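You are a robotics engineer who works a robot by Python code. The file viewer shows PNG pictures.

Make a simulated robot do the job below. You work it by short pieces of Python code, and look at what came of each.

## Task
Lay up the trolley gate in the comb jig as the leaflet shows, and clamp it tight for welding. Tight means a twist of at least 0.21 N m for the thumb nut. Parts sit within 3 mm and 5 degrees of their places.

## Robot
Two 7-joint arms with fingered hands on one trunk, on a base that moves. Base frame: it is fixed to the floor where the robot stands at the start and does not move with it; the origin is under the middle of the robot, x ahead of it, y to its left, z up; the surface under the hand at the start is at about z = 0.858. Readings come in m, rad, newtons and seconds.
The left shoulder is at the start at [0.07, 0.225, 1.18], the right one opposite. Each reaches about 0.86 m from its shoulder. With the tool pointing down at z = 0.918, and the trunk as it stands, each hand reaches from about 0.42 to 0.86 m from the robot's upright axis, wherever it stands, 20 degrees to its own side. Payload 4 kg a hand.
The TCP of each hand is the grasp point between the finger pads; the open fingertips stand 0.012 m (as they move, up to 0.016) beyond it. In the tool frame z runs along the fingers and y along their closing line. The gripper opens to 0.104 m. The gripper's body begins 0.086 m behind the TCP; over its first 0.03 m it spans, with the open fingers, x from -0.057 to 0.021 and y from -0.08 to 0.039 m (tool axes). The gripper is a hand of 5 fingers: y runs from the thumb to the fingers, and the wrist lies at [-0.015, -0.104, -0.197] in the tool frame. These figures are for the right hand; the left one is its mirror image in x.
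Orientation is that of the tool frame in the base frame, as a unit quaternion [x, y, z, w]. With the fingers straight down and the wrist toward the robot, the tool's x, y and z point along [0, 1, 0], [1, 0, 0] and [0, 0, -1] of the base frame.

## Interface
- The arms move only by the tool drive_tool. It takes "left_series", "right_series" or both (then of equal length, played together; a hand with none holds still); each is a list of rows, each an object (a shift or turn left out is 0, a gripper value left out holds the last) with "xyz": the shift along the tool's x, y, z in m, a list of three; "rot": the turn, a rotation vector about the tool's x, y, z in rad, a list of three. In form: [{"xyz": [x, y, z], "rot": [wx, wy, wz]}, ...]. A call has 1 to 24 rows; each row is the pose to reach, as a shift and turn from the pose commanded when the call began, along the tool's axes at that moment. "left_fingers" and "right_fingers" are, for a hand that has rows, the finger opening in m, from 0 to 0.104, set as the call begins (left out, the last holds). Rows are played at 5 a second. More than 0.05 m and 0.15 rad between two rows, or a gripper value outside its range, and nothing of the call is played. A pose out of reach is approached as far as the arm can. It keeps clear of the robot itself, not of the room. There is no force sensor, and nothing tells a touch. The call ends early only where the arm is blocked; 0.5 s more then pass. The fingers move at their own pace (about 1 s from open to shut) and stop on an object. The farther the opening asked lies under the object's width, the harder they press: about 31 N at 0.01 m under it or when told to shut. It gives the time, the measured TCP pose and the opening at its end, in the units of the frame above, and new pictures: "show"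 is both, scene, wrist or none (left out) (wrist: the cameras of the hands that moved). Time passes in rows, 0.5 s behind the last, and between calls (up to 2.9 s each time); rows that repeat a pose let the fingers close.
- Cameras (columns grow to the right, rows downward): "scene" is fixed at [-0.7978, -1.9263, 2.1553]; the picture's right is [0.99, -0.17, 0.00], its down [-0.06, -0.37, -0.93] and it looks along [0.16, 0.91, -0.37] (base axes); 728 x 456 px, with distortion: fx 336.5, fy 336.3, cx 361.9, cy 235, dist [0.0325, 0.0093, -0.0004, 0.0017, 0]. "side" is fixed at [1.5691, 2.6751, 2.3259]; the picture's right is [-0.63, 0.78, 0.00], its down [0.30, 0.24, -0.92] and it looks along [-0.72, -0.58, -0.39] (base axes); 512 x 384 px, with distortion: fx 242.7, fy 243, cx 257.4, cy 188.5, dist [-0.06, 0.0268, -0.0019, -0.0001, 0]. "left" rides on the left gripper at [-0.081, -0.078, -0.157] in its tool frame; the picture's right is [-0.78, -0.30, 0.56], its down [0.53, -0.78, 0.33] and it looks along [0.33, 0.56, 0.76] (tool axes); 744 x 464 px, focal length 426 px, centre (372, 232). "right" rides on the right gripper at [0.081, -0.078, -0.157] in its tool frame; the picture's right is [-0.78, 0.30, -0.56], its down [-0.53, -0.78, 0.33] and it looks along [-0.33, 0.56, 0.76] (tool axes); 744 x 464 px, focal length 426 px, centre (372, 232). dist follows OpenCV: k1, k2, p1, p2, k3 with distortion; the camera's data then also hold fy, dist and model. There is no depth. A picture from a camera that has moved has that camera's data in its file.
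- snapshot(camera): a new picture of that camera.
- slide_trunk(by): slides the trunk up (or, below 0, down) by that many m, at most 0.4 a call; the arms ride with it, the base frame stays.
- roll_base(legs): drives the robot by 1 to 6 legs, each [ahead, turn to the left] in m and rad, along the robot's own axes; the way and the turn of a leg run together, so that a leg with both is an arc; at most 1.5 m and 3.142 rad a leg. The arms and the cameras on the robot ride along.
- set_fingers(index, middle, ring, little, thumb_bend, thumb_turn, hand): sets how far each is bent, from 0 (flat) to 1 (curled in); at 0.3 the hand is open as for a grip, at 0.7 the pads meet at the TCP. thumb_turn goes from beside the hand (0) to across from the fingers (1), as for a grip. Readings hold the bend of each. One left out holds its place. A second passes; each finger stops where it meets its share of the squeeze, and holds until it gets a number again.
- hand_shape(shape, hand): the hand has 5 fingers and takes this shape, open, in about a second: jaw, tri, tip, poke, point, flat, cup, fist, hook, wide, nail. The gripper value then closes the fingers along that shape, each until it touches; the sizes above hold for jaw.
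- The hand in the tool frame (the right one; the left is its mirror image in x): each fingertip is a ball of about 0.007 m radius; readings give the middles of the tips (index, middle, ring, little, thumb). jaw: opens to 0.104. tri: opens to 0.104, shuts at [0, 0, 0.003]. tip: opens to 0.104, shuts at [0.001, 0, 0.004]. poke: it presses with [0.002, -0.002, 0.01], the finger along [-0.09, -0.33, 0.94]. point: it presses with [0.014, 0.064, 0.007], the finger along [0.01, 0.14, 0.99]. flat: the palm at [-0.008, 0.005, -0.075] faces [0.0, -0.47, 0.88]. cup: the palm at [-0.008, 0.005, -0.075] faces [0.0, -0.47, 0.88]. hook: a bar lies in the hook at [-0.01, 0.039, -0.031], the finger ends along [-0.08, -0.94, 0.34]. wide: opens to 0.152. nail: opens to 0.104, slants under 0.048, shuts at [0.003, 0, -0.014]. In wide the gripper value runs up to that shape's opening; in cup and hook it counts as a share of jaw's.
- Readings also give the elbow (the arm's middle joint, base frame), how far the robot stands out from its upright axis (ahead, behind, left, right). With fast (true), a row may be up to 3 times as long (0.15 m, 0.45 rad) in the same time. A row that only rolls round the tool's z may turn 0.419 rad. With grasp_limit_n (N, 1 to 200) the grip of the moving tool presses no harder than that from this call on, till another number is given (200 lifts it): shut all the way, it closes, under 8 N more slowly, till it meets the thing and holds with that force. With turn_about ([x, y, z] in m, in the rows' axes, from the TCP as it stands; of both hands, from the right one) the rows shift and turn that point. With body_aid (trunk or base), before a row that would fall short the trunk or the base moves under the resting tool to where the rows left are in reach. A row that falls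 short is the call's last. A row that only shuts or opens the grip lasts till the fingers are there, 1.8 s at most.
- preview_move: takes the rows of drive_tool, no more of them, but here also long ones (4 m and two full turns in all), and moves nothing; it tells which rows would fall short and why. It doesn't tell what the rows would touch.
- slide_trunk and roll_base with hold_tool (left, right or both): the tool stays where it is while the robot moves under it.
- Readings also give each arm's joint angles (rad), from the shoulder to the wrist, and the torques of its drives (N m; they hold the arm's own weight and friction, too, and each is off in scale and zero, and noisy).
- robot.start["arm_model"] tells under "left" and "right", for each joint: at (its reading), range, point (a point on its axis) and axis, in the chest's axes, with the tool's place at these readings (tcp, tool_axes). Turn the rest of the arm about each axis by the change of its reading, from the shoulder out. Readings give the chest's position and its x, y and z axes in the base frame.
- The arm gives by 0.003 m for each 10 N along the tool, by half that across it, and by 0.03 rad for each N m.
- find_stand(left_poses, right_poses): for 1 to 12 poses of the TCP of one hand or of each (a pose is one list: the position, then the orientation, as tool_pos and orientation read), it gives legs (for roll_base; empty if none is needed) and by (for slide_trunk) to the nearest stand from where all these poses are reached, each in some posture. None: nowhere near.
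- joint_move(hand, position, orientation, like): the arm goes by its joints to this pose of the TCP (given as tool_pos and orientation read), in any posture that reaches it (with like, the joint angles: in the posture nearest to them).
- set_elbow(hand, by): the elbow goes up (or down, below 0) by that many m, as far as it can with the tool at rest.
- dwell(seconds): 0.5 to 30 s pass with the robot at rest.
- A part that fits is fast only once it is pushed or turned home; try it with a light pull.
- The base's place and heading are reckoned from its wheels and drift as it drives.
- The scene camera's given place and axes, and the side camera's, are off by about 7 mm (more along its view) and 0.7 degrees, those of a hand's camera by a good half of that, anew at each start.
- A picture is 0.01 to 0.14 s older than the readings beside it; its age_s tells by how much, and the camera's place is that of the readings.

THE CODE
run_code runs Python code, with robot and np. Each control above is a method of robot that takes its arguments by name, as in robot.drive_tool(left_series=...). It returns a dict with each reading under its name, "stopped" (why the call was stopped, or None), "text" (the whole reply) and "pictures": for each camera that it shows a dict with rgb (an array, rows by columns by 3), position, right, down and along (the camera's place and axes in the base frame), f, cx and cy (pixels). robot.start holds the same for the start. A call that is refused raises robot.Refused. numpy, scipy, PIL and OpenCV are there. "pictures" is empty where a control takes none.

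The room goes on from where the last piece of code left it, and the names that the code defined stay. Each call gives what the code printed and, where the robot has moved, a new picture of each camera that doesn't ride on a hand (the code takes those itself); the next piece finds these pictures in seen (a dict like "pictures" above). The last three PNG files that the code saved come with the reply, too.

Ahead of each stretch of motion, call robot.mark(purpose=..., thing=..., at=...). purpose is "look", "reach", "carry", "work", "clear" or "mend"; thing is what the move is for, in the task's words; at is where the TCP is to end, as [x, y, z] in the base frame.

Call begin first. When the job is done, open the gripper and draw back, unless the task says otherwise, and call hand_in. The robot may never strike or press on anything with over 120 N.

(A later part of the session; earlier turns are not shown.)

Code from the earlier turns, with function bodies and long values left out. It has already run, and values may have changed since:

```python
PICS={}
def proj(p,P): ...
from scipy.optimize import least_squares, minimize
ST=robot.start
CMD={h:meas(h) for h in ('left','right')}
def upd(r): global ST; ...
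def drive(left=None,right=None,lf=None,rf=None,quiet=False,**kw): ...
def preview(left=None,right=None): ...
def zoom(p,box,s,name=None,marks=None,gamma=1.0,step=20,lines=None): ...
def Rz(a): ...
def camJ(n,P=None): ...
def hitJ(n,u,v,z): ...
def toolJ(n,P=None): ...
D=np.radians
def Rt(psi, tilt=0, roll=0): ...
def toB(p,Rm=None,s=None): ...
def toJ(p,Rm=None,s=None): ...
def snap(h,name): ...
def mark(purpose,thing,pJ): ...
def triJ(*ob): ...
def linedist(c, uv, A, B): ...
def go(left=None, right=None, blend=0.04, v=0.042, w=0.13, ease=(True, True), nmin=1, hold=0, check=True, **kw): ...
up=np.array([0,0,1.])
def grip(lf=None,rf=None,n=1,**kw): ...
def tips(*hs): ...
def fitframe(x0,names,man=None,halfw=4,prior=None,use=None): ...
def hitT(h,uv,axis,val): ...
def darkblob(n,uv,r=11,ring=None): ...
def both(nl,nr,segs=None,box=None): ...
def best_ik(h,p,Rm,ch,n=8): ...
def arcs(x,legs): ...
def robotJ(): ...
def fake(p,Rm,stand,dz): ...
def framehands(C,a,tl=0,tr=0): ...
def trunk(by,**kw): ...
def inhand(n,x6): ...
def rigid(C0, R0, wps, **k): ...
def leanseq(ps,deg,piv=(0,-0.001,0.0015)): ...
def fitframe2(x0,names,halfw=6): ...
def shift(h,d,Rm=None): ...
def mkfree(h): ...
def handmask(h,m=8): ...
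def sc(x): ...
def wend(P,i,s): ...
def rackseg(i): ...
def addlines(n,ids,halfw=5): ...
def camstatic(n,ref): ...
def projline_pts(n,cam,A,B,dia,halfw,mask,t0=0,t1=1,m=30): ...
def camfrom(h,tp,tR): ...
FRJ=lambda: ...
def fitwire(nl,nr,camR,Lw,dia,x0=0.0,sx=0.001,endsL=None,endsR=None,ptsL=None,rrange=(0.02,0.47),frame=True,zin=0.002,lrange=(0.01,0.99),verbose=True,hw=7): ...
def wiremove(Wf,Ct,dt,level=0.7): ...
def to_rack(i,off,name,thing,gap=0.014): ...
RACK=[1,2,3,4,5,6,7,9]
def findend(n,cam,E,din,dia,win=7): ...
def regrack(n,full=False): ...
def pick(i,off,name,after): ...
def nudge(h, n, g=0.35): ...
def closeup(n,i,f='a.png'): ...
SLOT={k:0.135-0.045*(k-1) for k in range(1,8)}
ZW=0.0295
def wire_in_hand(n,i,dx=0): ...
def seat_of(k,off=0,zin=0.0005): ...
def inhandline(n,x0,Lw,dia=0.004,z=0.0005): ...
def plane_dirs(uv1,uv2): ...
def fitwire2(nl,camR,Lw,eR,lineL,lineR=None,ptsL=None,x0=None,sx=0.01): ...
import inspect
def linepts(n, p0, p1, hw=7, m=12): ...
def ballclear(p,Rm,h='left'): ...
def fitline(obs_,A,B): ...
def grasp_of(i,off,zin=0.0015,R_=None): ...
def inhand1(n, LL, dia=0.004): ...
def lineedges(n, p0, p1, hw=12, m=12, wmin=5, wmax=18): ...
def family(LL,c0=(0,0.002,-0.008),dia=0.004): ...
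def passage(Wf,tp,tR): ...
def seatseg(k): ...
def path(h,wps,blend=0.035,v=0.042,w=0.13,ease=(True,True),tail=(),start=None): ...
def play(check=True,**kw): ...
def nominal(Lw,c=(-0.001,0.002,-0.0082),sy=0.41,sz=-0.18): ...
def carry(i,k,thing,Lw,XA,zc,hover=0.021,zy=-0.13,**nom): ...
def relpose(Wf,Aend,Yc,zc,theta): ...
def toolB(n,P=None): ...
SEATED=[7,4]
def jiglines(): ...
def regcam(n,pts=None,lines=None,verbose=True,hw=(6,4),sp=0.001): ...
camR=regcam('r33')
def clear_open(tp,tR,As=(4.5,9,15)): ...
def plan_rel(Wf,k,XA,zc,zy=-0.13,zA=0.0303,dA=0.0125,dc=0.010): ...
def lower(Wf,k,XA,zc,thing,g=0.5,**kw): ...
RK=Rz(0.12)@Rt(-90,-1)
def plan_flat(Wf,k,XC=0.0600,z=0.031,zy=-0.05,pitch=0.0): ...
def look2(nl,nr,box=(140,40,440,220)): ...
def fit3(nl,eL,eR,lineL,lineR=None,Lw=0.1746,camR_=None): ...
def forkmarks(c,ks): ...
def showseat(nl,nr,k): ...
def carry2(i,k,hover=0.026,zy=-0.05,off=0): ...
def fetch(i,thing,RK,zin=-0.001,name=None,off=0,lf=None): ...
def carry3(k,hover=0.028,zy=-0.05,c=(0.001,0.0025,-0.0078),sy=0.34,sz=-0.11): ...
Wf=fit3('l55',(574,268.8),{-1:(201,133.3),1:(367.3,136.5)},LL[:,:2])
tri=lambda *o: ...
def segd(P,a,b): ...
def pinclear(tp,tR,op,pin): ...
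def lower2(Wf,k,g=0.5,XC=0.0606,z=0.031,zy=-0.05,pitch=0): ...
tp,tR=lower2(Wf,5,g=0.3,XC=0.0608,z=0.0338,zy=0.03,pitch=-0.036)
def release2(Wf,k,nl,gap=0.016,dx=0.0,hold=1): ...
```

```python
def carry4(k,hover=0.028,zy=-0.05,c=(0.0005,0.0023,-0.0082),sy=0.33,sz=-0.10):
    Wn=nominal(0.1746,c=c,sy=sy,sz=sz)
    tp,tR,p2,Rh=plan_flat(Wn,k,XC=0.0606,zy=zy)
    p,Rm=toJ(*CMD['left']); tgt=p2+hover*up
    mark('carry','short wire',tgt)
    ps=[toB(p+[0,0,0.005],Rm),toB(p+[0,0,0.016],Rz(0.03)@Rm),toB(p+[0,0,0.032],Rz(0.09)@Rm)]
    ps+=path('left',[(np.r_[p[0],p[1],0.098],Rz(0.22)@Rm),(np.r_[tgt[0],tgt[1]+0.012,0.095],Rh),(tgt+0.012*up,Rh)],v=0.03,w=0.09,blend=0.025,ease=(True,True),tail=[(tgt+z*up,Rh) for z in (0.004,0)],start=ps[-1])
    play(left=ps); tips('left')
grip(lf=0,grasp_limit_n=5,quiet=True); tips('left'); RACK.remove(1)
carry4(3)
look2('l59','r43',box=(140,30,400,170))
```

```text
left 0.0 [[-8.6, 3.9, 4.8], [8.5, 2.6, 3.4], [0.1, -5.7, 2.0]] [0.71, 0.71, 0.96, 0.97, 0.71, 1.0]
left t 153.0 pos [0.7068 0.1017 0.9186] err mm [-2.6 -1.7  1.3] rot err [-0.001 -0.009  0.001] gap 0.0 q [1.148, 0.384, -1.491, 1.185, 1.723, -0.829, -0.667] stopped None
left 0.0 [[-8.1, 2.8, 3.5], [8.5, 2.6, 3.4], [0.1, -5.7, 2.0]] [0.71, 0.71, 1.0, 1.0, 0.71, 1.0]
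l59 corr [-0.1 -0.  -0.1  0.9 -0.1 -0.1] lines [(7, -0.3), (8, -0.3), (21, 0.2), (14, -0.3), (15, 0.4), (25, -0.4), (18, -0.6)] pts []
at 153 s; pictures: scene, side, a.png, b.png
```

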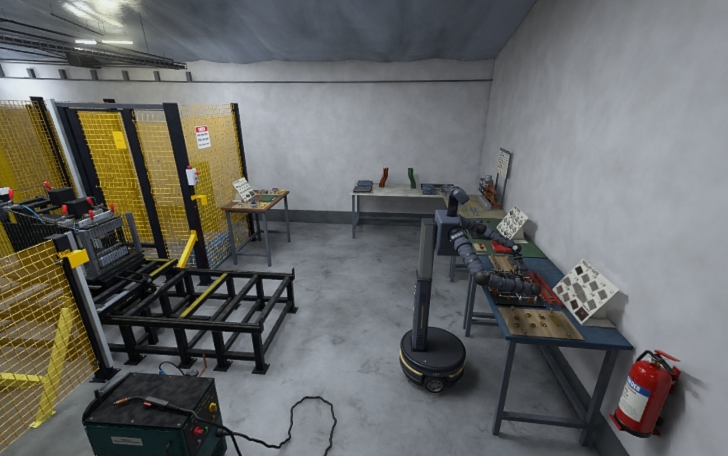

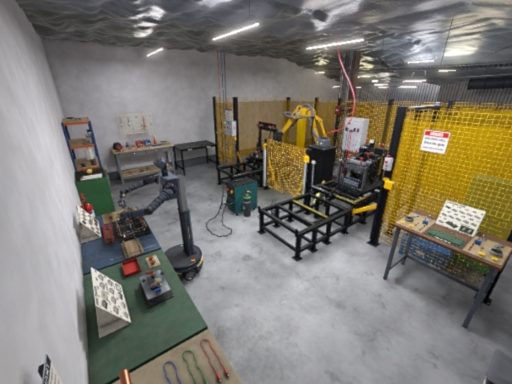

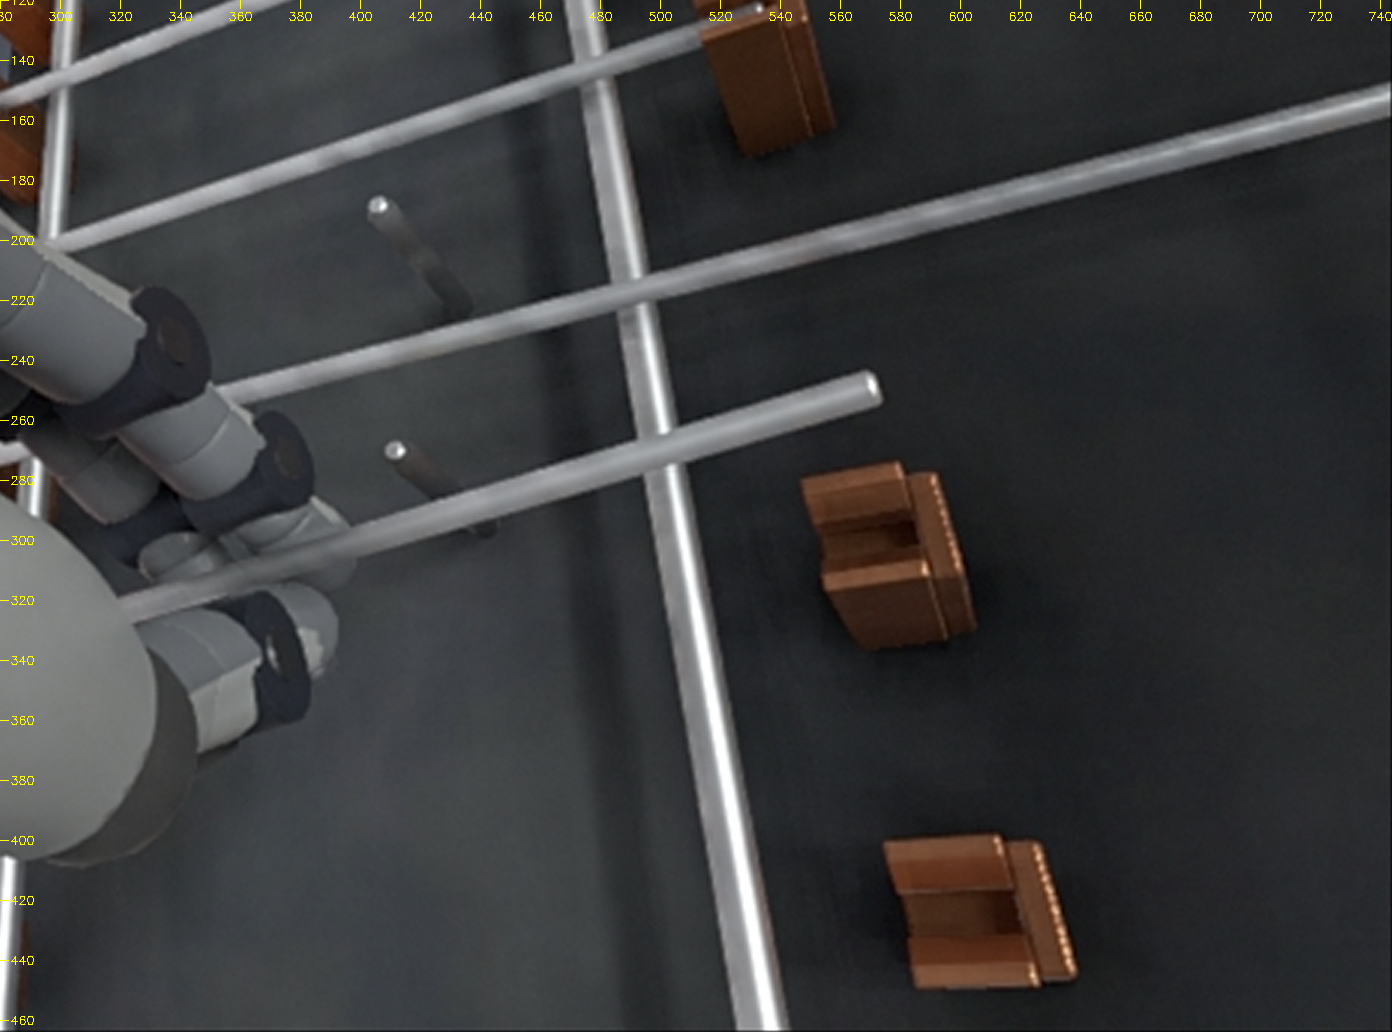

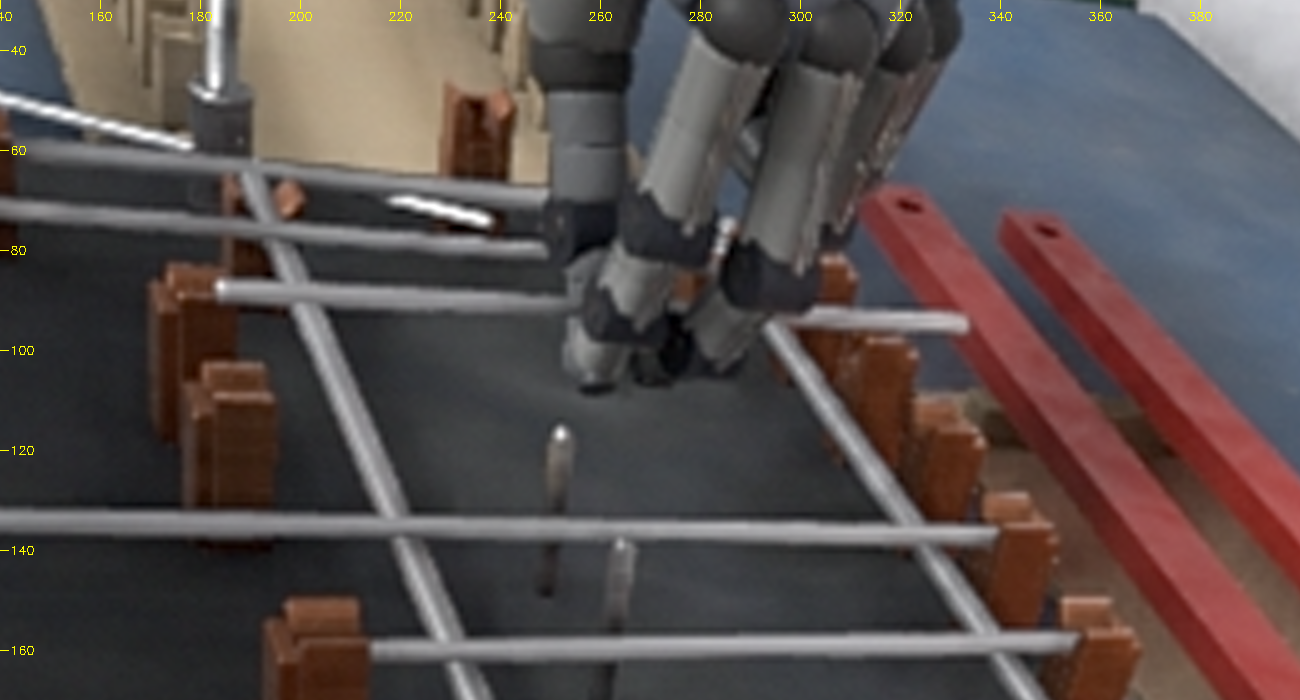

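```python
LL=lineedges('l59',(450,283),(555,253.5),m=8)
Wf=fit3('l59',(571.5,249),{-1:(184,88),1:(333,94.7)},LL[:,:2])
tp,tR,p2,R2=plan_flat(Wf,3,XC=0.0606,z=0.031,zy=-0.05); print([pinclear(tp,tR,op,(0.0397,0.0225)).round(1) for op in (0,0.005,0.009,0.011)])
```

```text
cost 1.0 in hand [  0.7   1.1  -7.1 230.2 -75.1] A [-28.1  36.4  60.5] B [145.8  52.3  57.4] C [58.9 44.3 59. ] cmd-meas [ 1.4  1.8 -1.1]
[np.float64(4.9), np.float64(4.5), np.float64(4.4), np.float64(4.4)]
at 153 s; pictures: none, as the robot has not moved
```

```python
tp,tR=lower2(Wf,3,g=0.6)
look2('l60','r44',box=(140,30,400,170)); print(toolJ('l60')[0],tp)
```

```text
left t 154.7 pos [0.7085 0.1017 0.8908] err mm [-1.8 -1.1  0.8] rot err [0.004 0.003 0.003] gap 0.0 q [1.091, 0.33, -1.45, 1.059, 1.775, -0.869, -0.874] stopped None
l60 corr [-0.7  0.4  0.2  1.3 -0.3  0.2] lines [(8, -0.4), (5, -0.5), (19, 0.2), (10, -0.6), (15, 0.0), (25, 0.6), (18, -0.5)] pts []
[0.0574 0.0447 0.0237] [0.0591 0.0456 0.024 ]
at 155 s; pictures: scene, side, a.png, b.png
```

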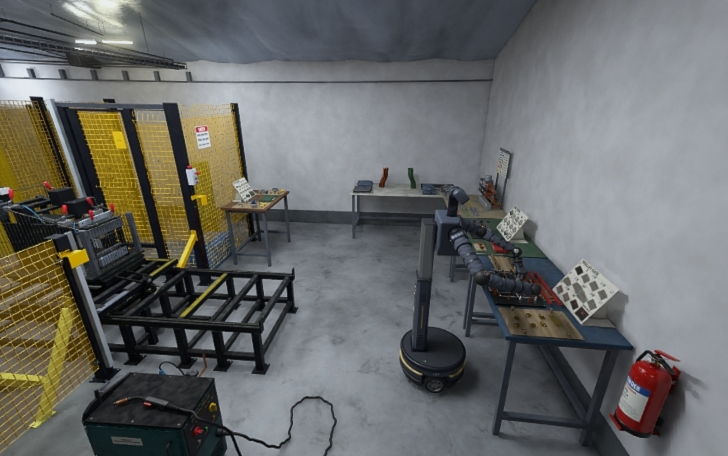

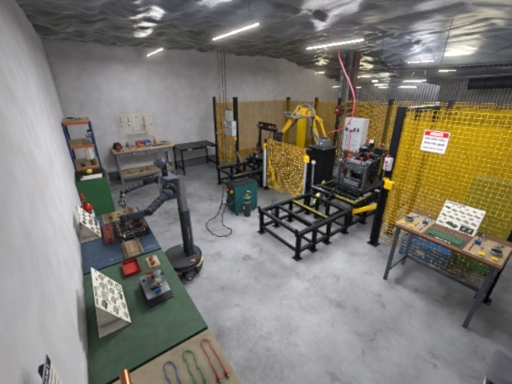

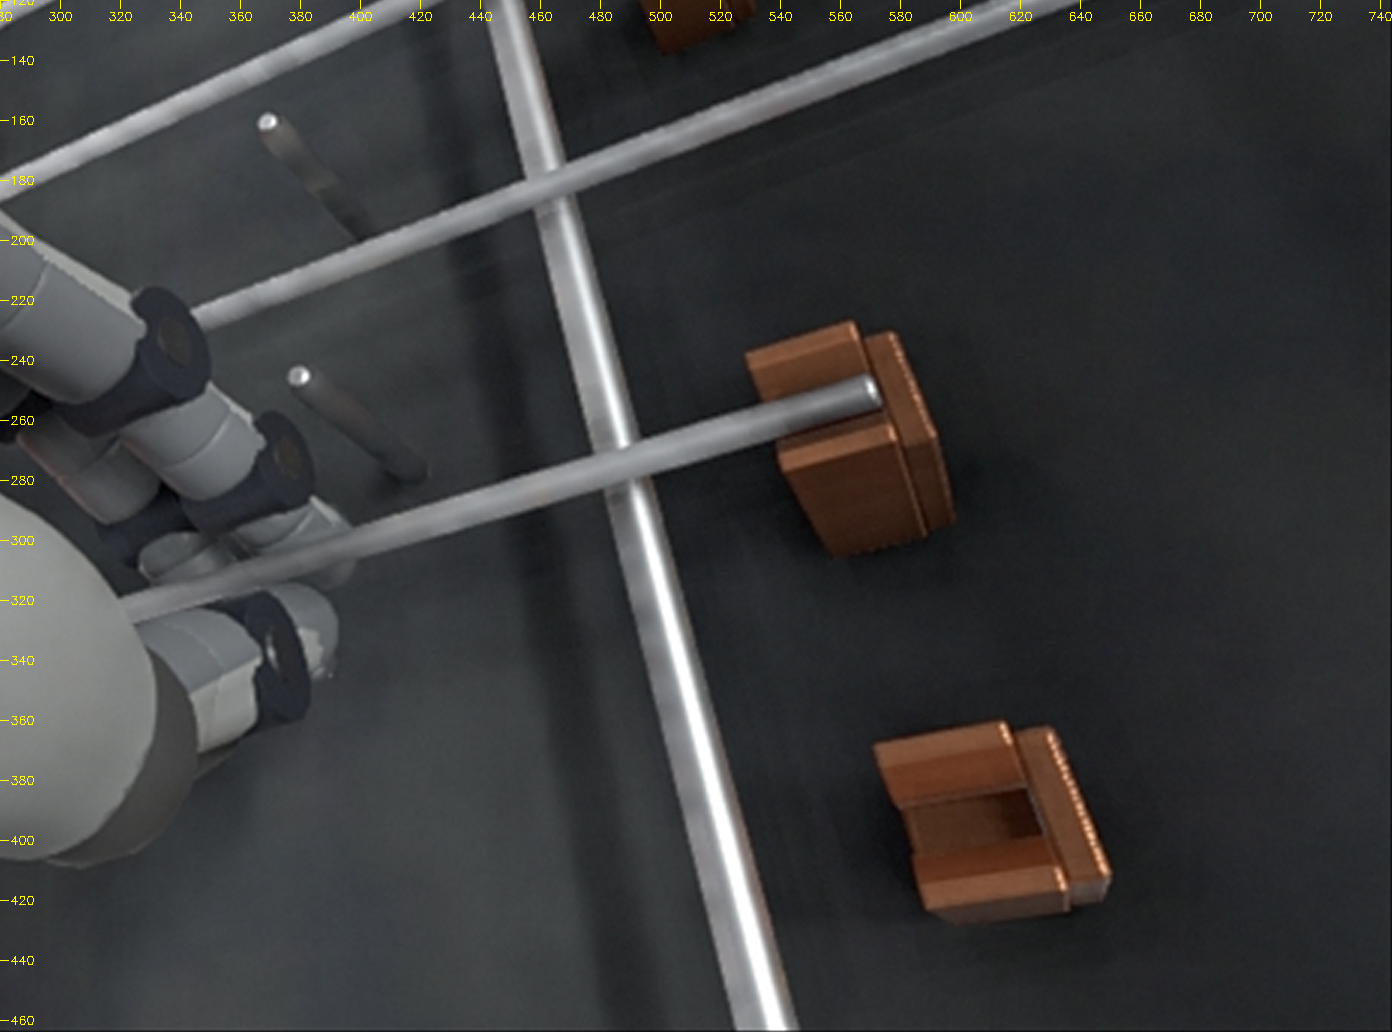

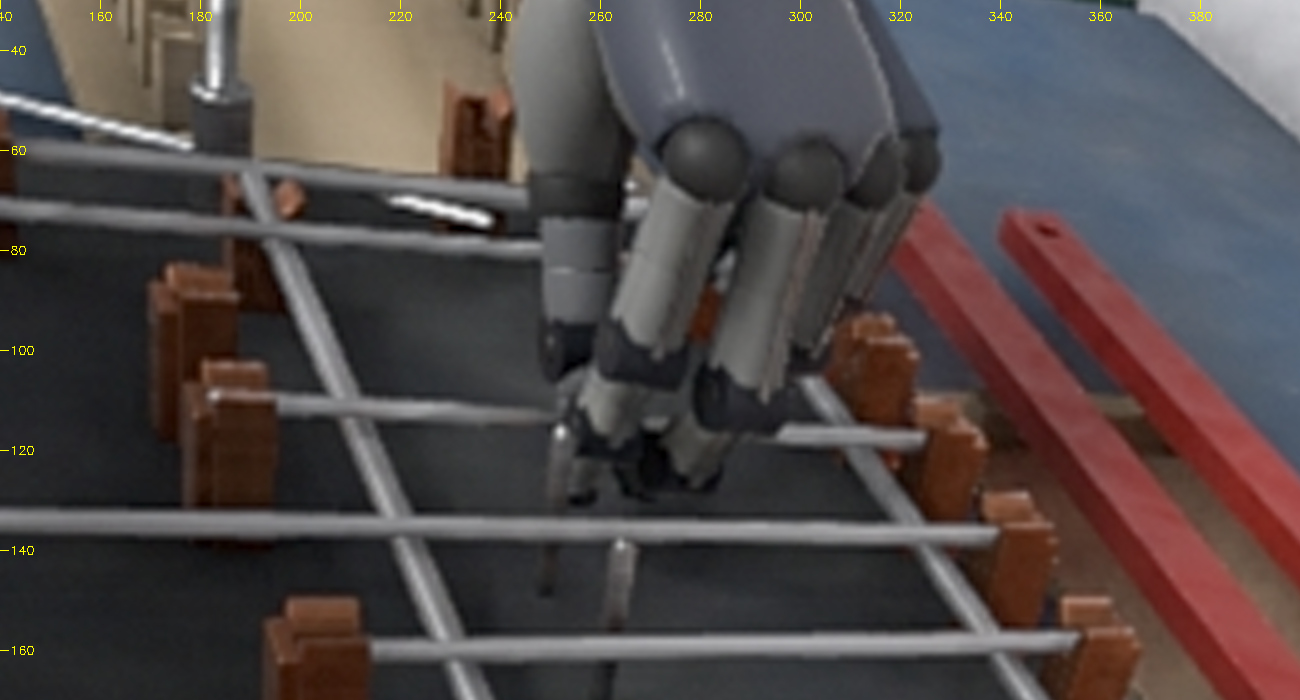

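```python
go(left=[shift('left',[0.0016,0.0004,-0.0003])],check=False)
look2('l61','r45',box=(140,30,400,170)); print(toolJ('l61')[0],tp)
```

```text
left t 155.2 pos [0.7097 0.1033 0.8899] err mm [-2.3  0.5  0.2] rot err [0.004 0.001 0.003] gap 0.0 q [1.091, 0.326, -1.447, 1.047, 1.778, -0.874, -0.885] stopped None
l61 corr [-0.4 -0.5  0.3  2.1 -0.1 -0. ] lines [(8, -0.3), (5, -0.5), (19, 0.1), (10, -1.4), (15, -0.2), (25, 0.8), (19, -0.5)] pts []
[0.0595 0.0459 0.0233] [0.0591 0.0456 0.024 ]
at 155 s; pictures: scene, side, a.png, b.png
```

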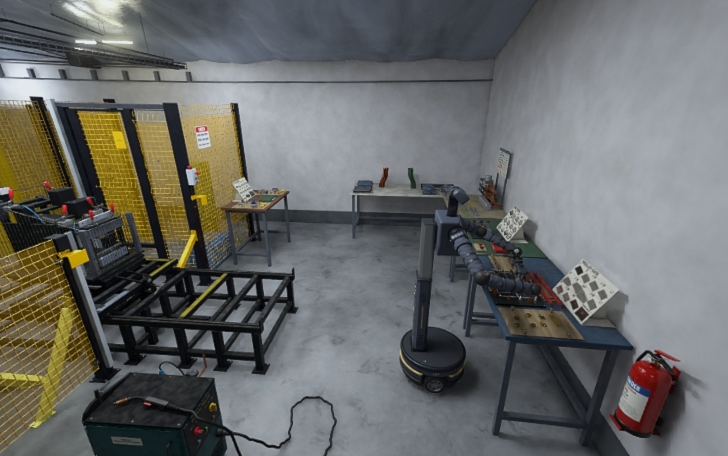

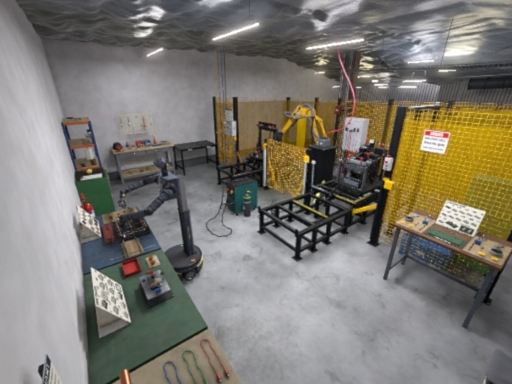

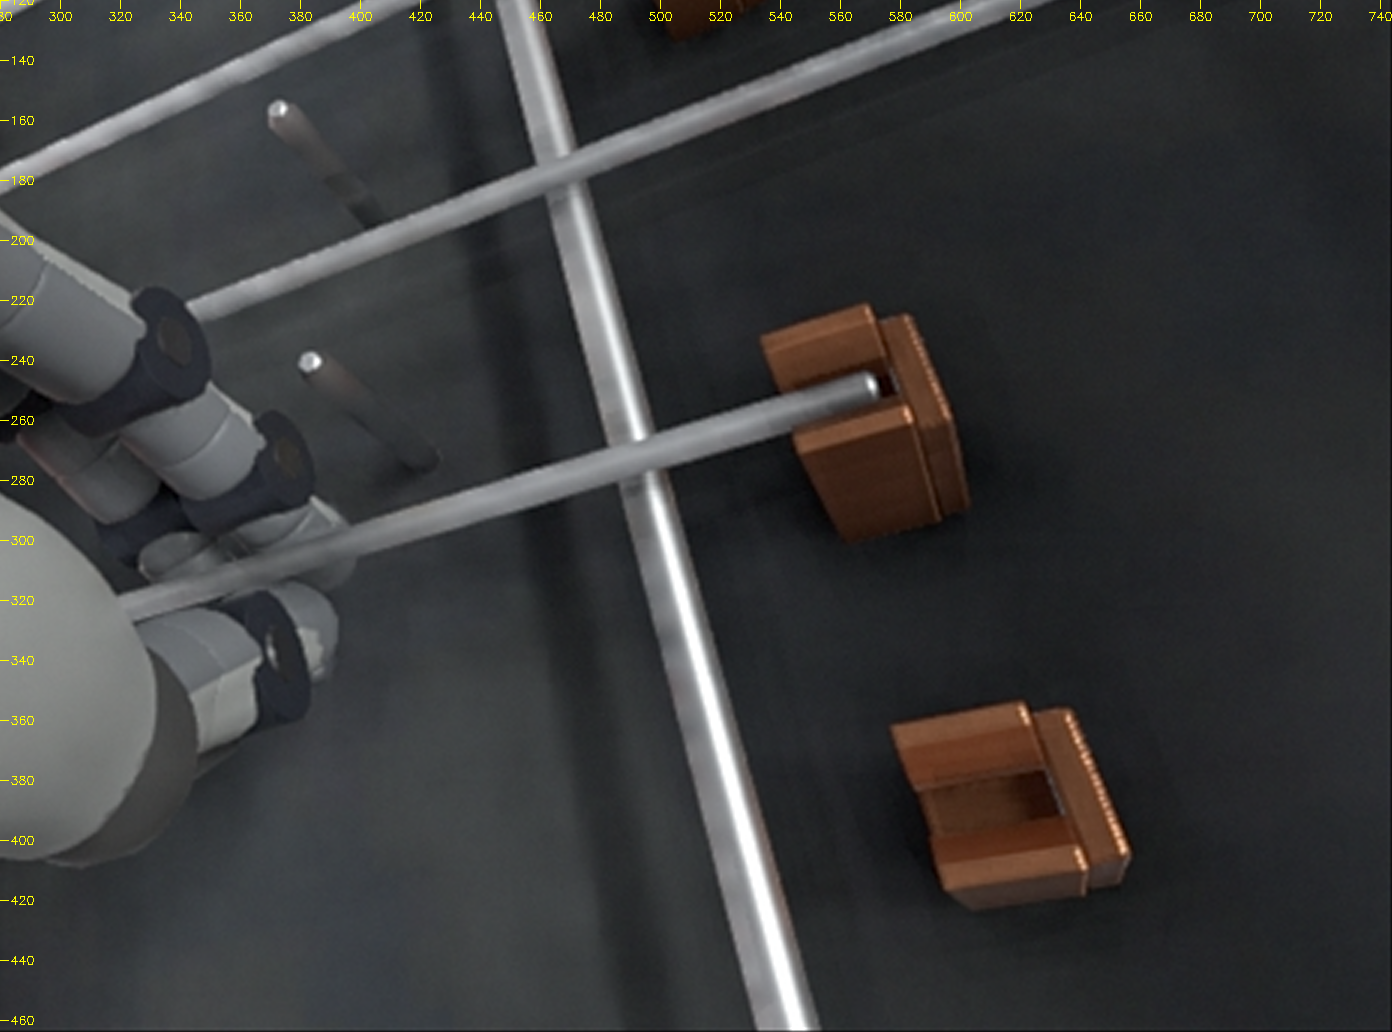

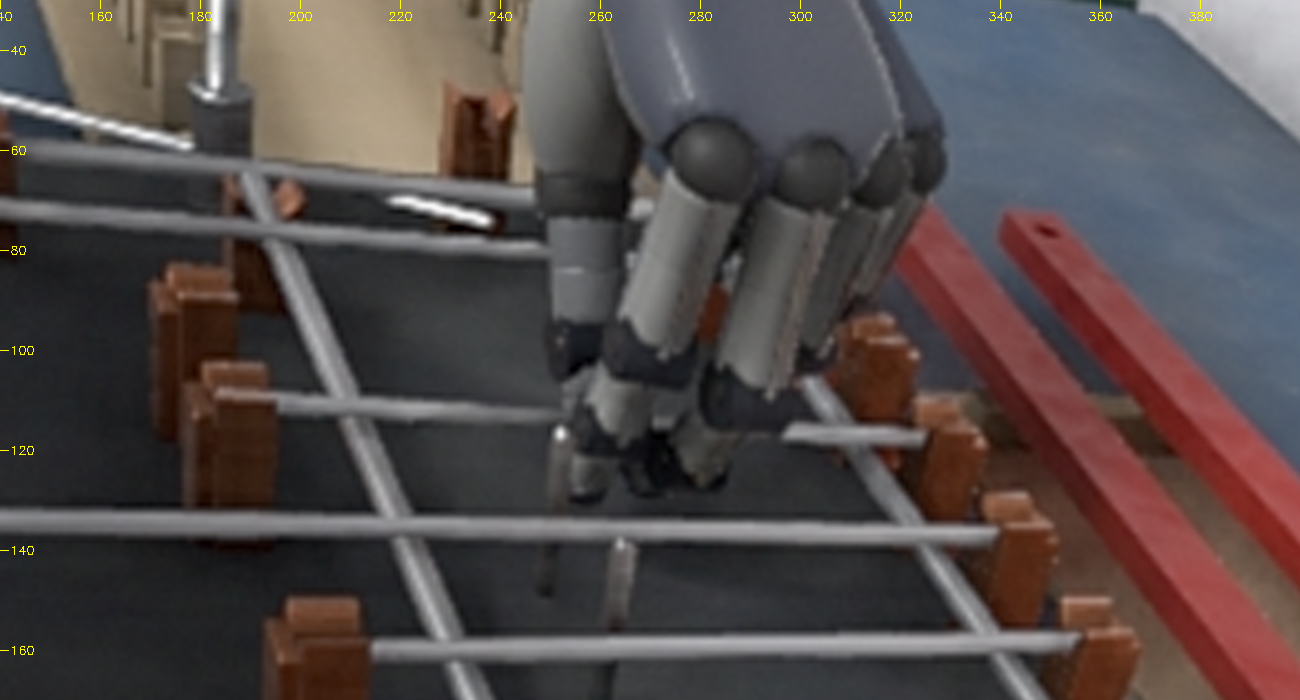

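```python
nudge('left','l61',0.6)
release2(Wf,3,'l61',gap=0.015)
snap('left','l62'); snap('right','r46'); regcam('l62'); SEATED.append(3)
showseat('l62','r46',3)
# the dropped wire
LLs=[(camJ('l54'),lineedges('l54',(440,148),(560,222),m=8,hw=9,wmin=3)[:,:2]),(camJ('l58'),lineedges('l58',(360,162),(520,213),m=8,hw=9,wmin=3)[:,:2]),(camJ('l52'),lineedges('l52',(360,127),(500,164),m=8,hw=9,wmin=3)[:,:2]),(camR,linepts('r46',(135,48.3),(155,53.3),hw=4,m=4)[:,:2])]
ends=[(camJ('l52'),(639,200)),(camJ('l54'),(680.5,294)),(camJ('l58'),(687,265.5)),(camR,(129.6,47))]
def rr(x):
    A=x[:3]; d=np.array([1,x[3],x[4]]); B=A+d/np.linalg.norm(d)*0.1746
    return np.concatenate([linedist(c,uv,A,B) for c,uv in LLs]+[proj(c,A)-uv for c,uv in ends]+[proj(camR,B)-(238,74.3)])
s=least_squares(rr,[-0.055,0.308,-0.014,-0.9,0.15],x_scale=[.001]*3+[.01]*2,loss='soft_l1'); x=s.x
DA=x[:3]; Dd=np.array([1,x[3],x[4]]); Dd/=np.linalg.norm(Dd); DB=DA+Dd*0.1746; DC=(DA+DB)/2
print(s.cost,DA,DB,DC,Dd,np.degrees(np.arctan2(Dd[1],Dd[0])))
```

```text
shift -0.002267234602082127 0.009489329981635184
left t 157.3 pos [0.7121 0.0991 0.9359] err mm [ 1.9 -1.3  1.1] rot err [0.001 0.001 0.001] gap 0.0145 q [1.169, 0.365, -1.461, 1.145, 1.778, -0.906, -0.784] stopped None
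l62 corr [-1.  -0.6 -0.   1.6 -0.1  0.2] lines [(7, -0.5), (13, -0.6), (21, 0.2), (18, -0.1), (16, 0.2), (25, -0.4), (16, -0.6)] pts []
2.8016071728641103 [-0.0546  0.3081 -0.0137] [0.0676 0.1864 0.0137] [ 0.0065  0.2473 -0.    ] [ 0.7    -0.6968  0.1565] -44.871568012842275
at 157 s; pictures: scene, side, a.png, b.png
```

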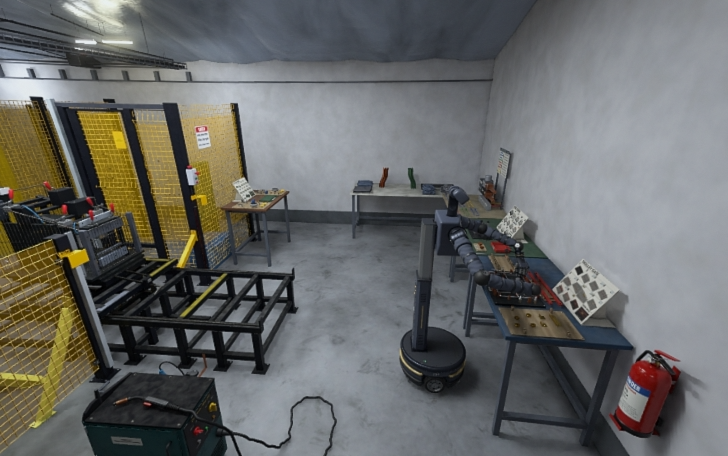

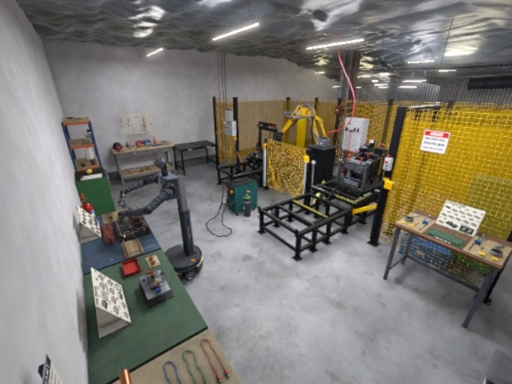

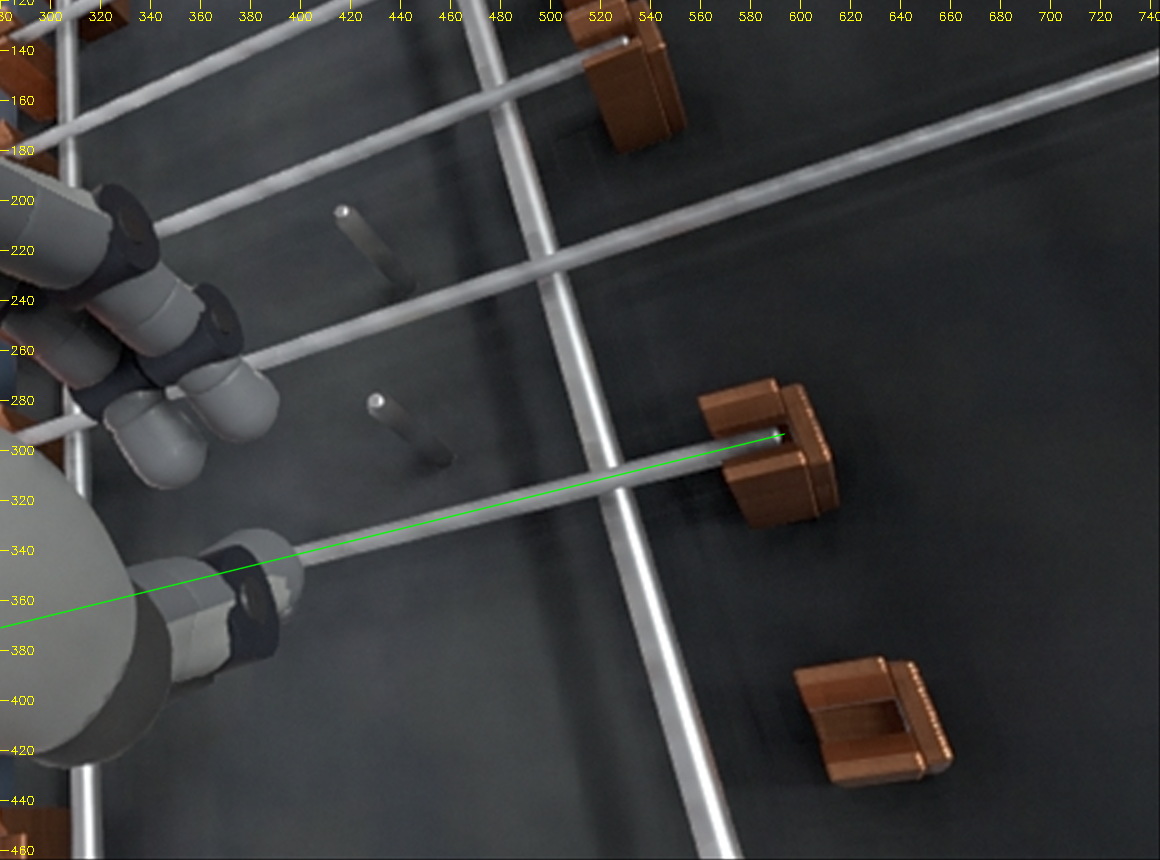

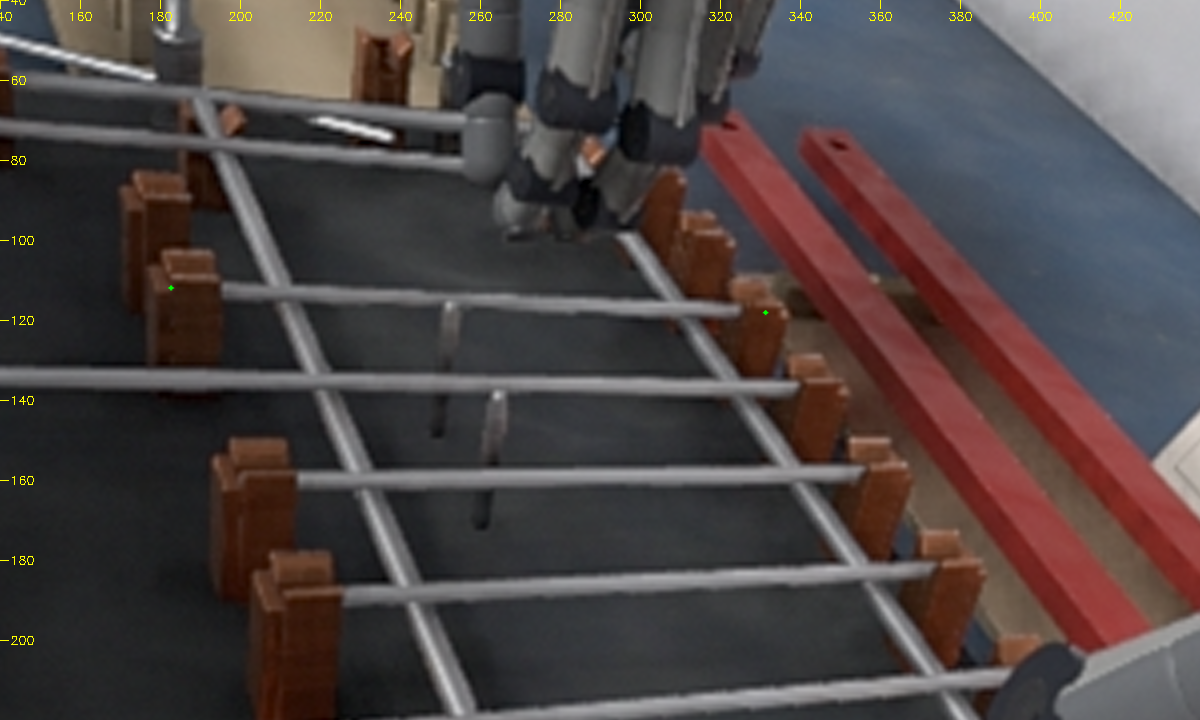

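```python
zoom(PICS['l58'],(440,20,744,300),4.5,'a.png',gamma=0.55,step=20)
zoom(PICS['l54'],(480,120,744,330),5,'b.png',gamma=0.55,step=20);
```

```text
at 157 s; pictures: a.png, b.png
```

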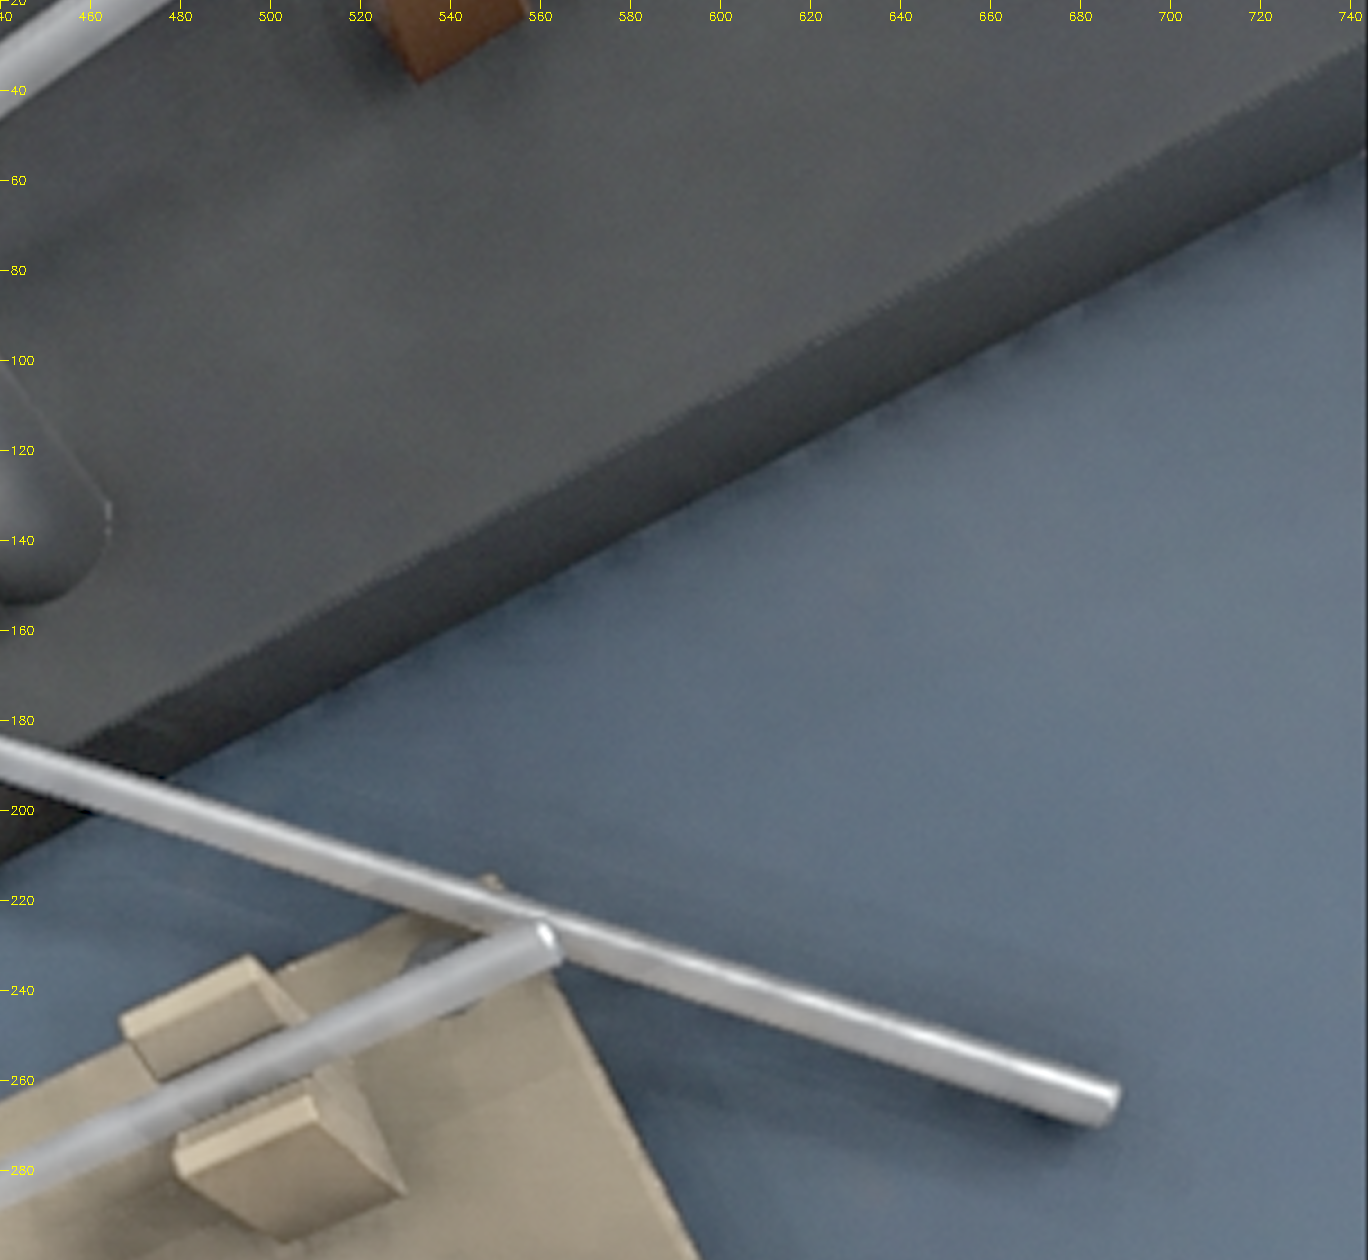

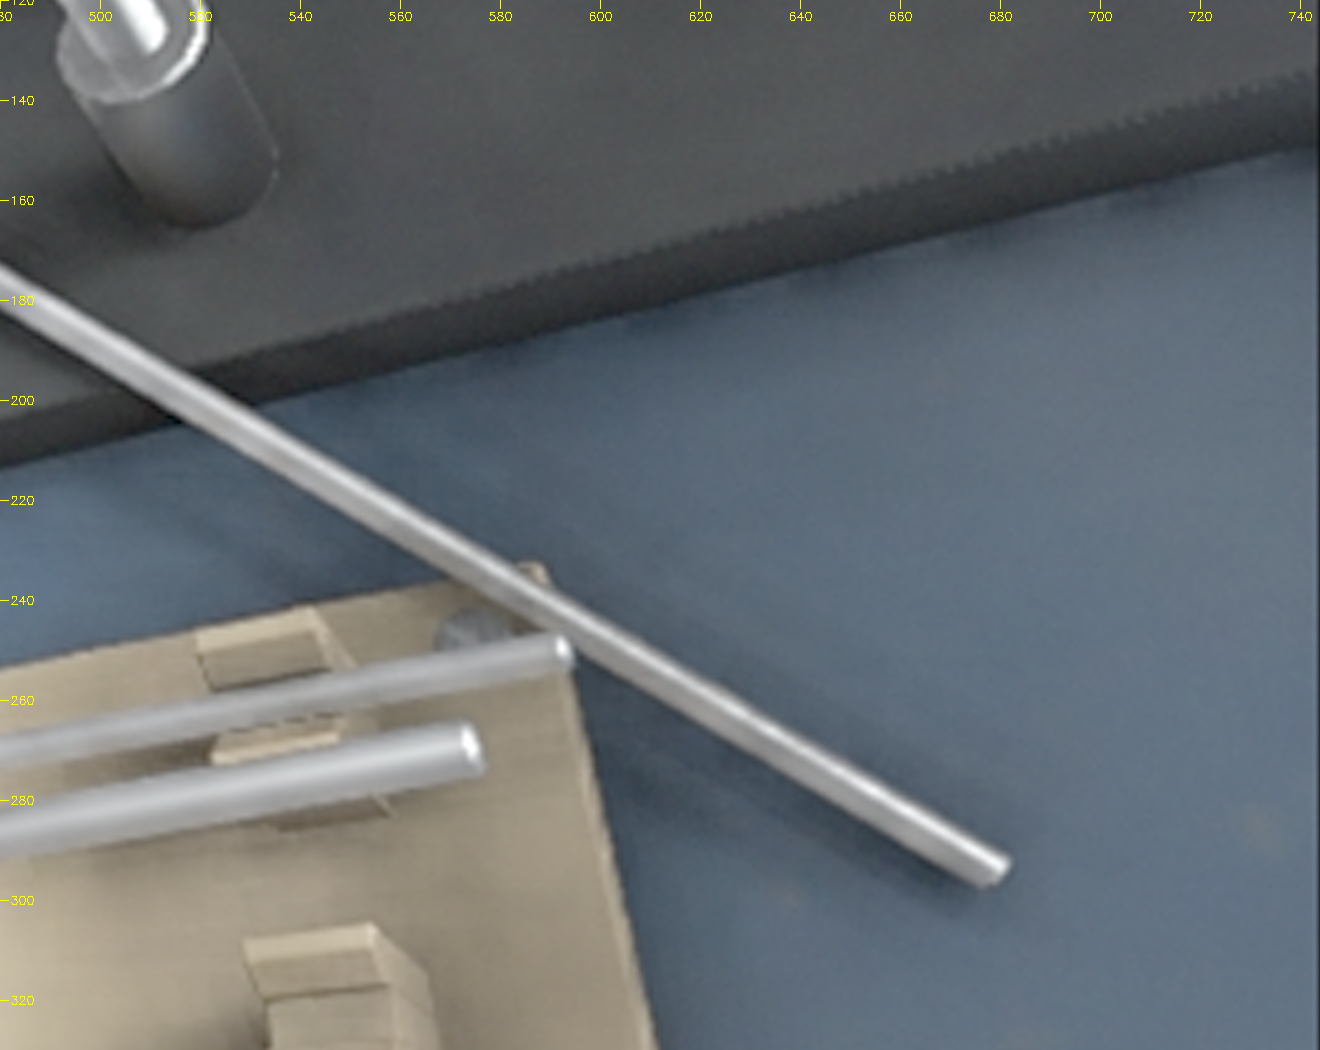

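```python
top=[hitJ('l58',600,108.5,0),hitJ('l58',740,32.5,0),hitJ('l58',500,164,0),hitJ('l54',600,171.7,0),hitJ('l54',740,134.8,0)]
print(np.round(top,4)); YE=np.mean([t[1] for t in top])
def hitY(n,u,v,Y):
    a=hitJ(n,u,v,0); b=hitJ(n,u,v,-0.02); t=(Y-a[1])/(b[1]-a[1]); return a+t*(b-a)
print(YE,np.round([hitY('l58',600,128,YE),hitY('l58',740,54.5,YE),hitY('l54',600,183.5,YE),hitY('l54',740,149.7,YE)],4))
print(triJ(('l58',(549.5,214)),('l54',(588,232))),triJ(('l58',(529.3,284.5)),('l54',(557.5,282))))
RN=Rz(D(-38))@Rt(-90,0)
for P in ([-0.047,0.301,0.02],[-0.047,0.301,-0.012],[-0.116,0.32,-0.012],[-0.05,0.28,-0.005]):
    print(preview(left=[toB(np.array([-0.02,0.25,0.1]),RN),toB(np.array(P),RN)])[:150])
print(ST['left_joint angles'])
```

```text
[[-0.0579  0.2416  0.    ]
 [-0.1073  0.2415  0.    ]
 [-0.0141  0.2423  0.    ]
 [-0.0346  0.2405  0.    ]
 [-0.0937  0.2404  0.    ]]
0.24123460986961165 [[-0.0563  0.2412 -0.0143]
 [-0.1091  0.2412 -0.0141]
 [-0.033   0.2412 -0.0129]
 [-0.0949  0.2412 -0.0142]]
[-22.  268.  -13.2   0.4] [ -2.  292.9 -13.7   0.6]
every row is in reach
left fingertips at the last pose, as now bent (base frame): [[0.657, 0.375, 0.882], [0.669, 0.361, 0.882], [0.695, 0.361, 0.941]
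every row is in reach
left fingertips at the last pose, as now bent (base frame): [[0.657, 0.375, 0.85], [0.669, 0.361, 0.85], [0.695, 0.361, 0.909], 
every row is in reach
left fingertips at the last pose, as now bent (base frame): [[0.595, 0.411, 0.85], [0.607, 0.397, 0.85], [0.633, 0.397, 0.909], 
every row is in reach
left fingertips at the last pose, as now bent (base frame): [[0.649, 0.355, 0.857], [0.66, 0.341, 0.857], [0.687, 0.342, 0.917],
[1.169, 0.365, -1.461, 1.145, 1.778, -0.906, -0.784]
at 157 s; pictures: scene, side
```

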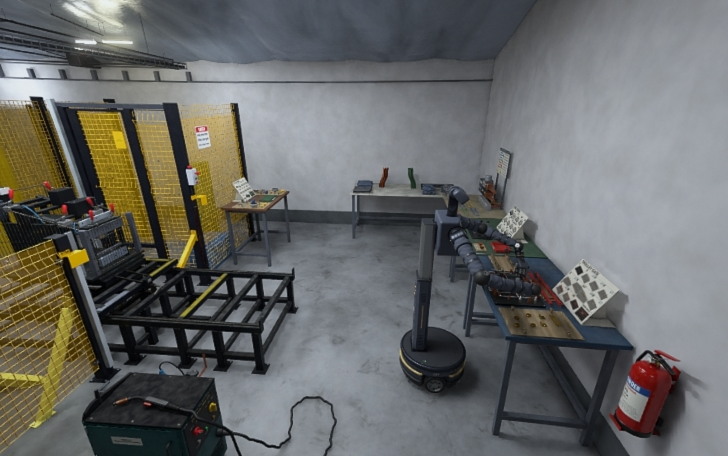

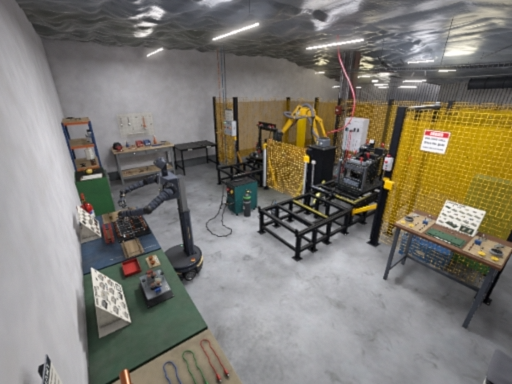

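```python
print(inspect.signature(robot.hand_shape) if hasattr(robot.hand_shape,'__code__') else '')
RN=Rz(D(-36))@Rt(-90,0)
PN=DA+Dd*0.011
hov=np.r_[PN[:2],0.012]-RN@[-0.003,0,0]
mark('mend','short wire',hov)
r=upd(robot.hand_shape(shape='nail',hand='left')); print(ST['left_fingertips'],ST['left_bend'],ST['left_finger_gap'])
p,Rm=toJ(*CMD['left'])
ps=path('left',[(np.r_[p[0],p[1]+0.03,0.10],Rm),(np.r_[hov[0],hov[1]-0.01,0.095],RN),(hov+0.012*up,RN)],tail=[(hov+z*up,RN) for z in (0.004,0)])
play(left=ps,lf=0.014); print(ST['left_fingertips'],ST['left_bend'],ST['left_finger_gap'])
snap('left','l63'); snap('right','r47')
zoom(PICS['l63'],(0,0,744,464),2,'a.png',gamma=0.8,step=50,marks=[proj(camJ('l63'),DA)])
zoom(PICS['l63'],(270,200,450,380),6,'b.png',gamma=0.8,step=20)
zoom(PICS['r47'],(80,0,200,70),10,'c.png',gamma=0.8,step=20);
```

```text
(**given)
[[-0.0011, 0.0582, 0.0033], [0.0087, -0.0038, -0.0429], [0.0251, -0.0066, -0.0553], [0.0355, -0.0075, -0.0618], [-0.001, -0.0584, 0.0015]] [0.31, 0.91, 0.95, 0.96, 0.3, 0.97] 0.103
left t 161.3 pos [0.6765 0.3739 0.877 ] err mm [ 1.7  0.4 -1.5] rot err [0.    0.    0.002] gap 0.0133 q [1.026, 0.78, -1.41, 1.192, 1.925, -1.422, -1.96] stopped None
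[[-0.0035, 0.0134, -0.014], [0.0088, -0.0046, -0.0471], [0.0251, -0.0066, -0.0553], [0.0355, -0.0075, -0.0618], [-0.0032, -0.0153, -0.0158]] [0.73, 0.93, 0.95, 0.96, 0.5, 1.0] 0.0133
at 161 s; pictures: scene, side, a.png, b.png, c.png
```

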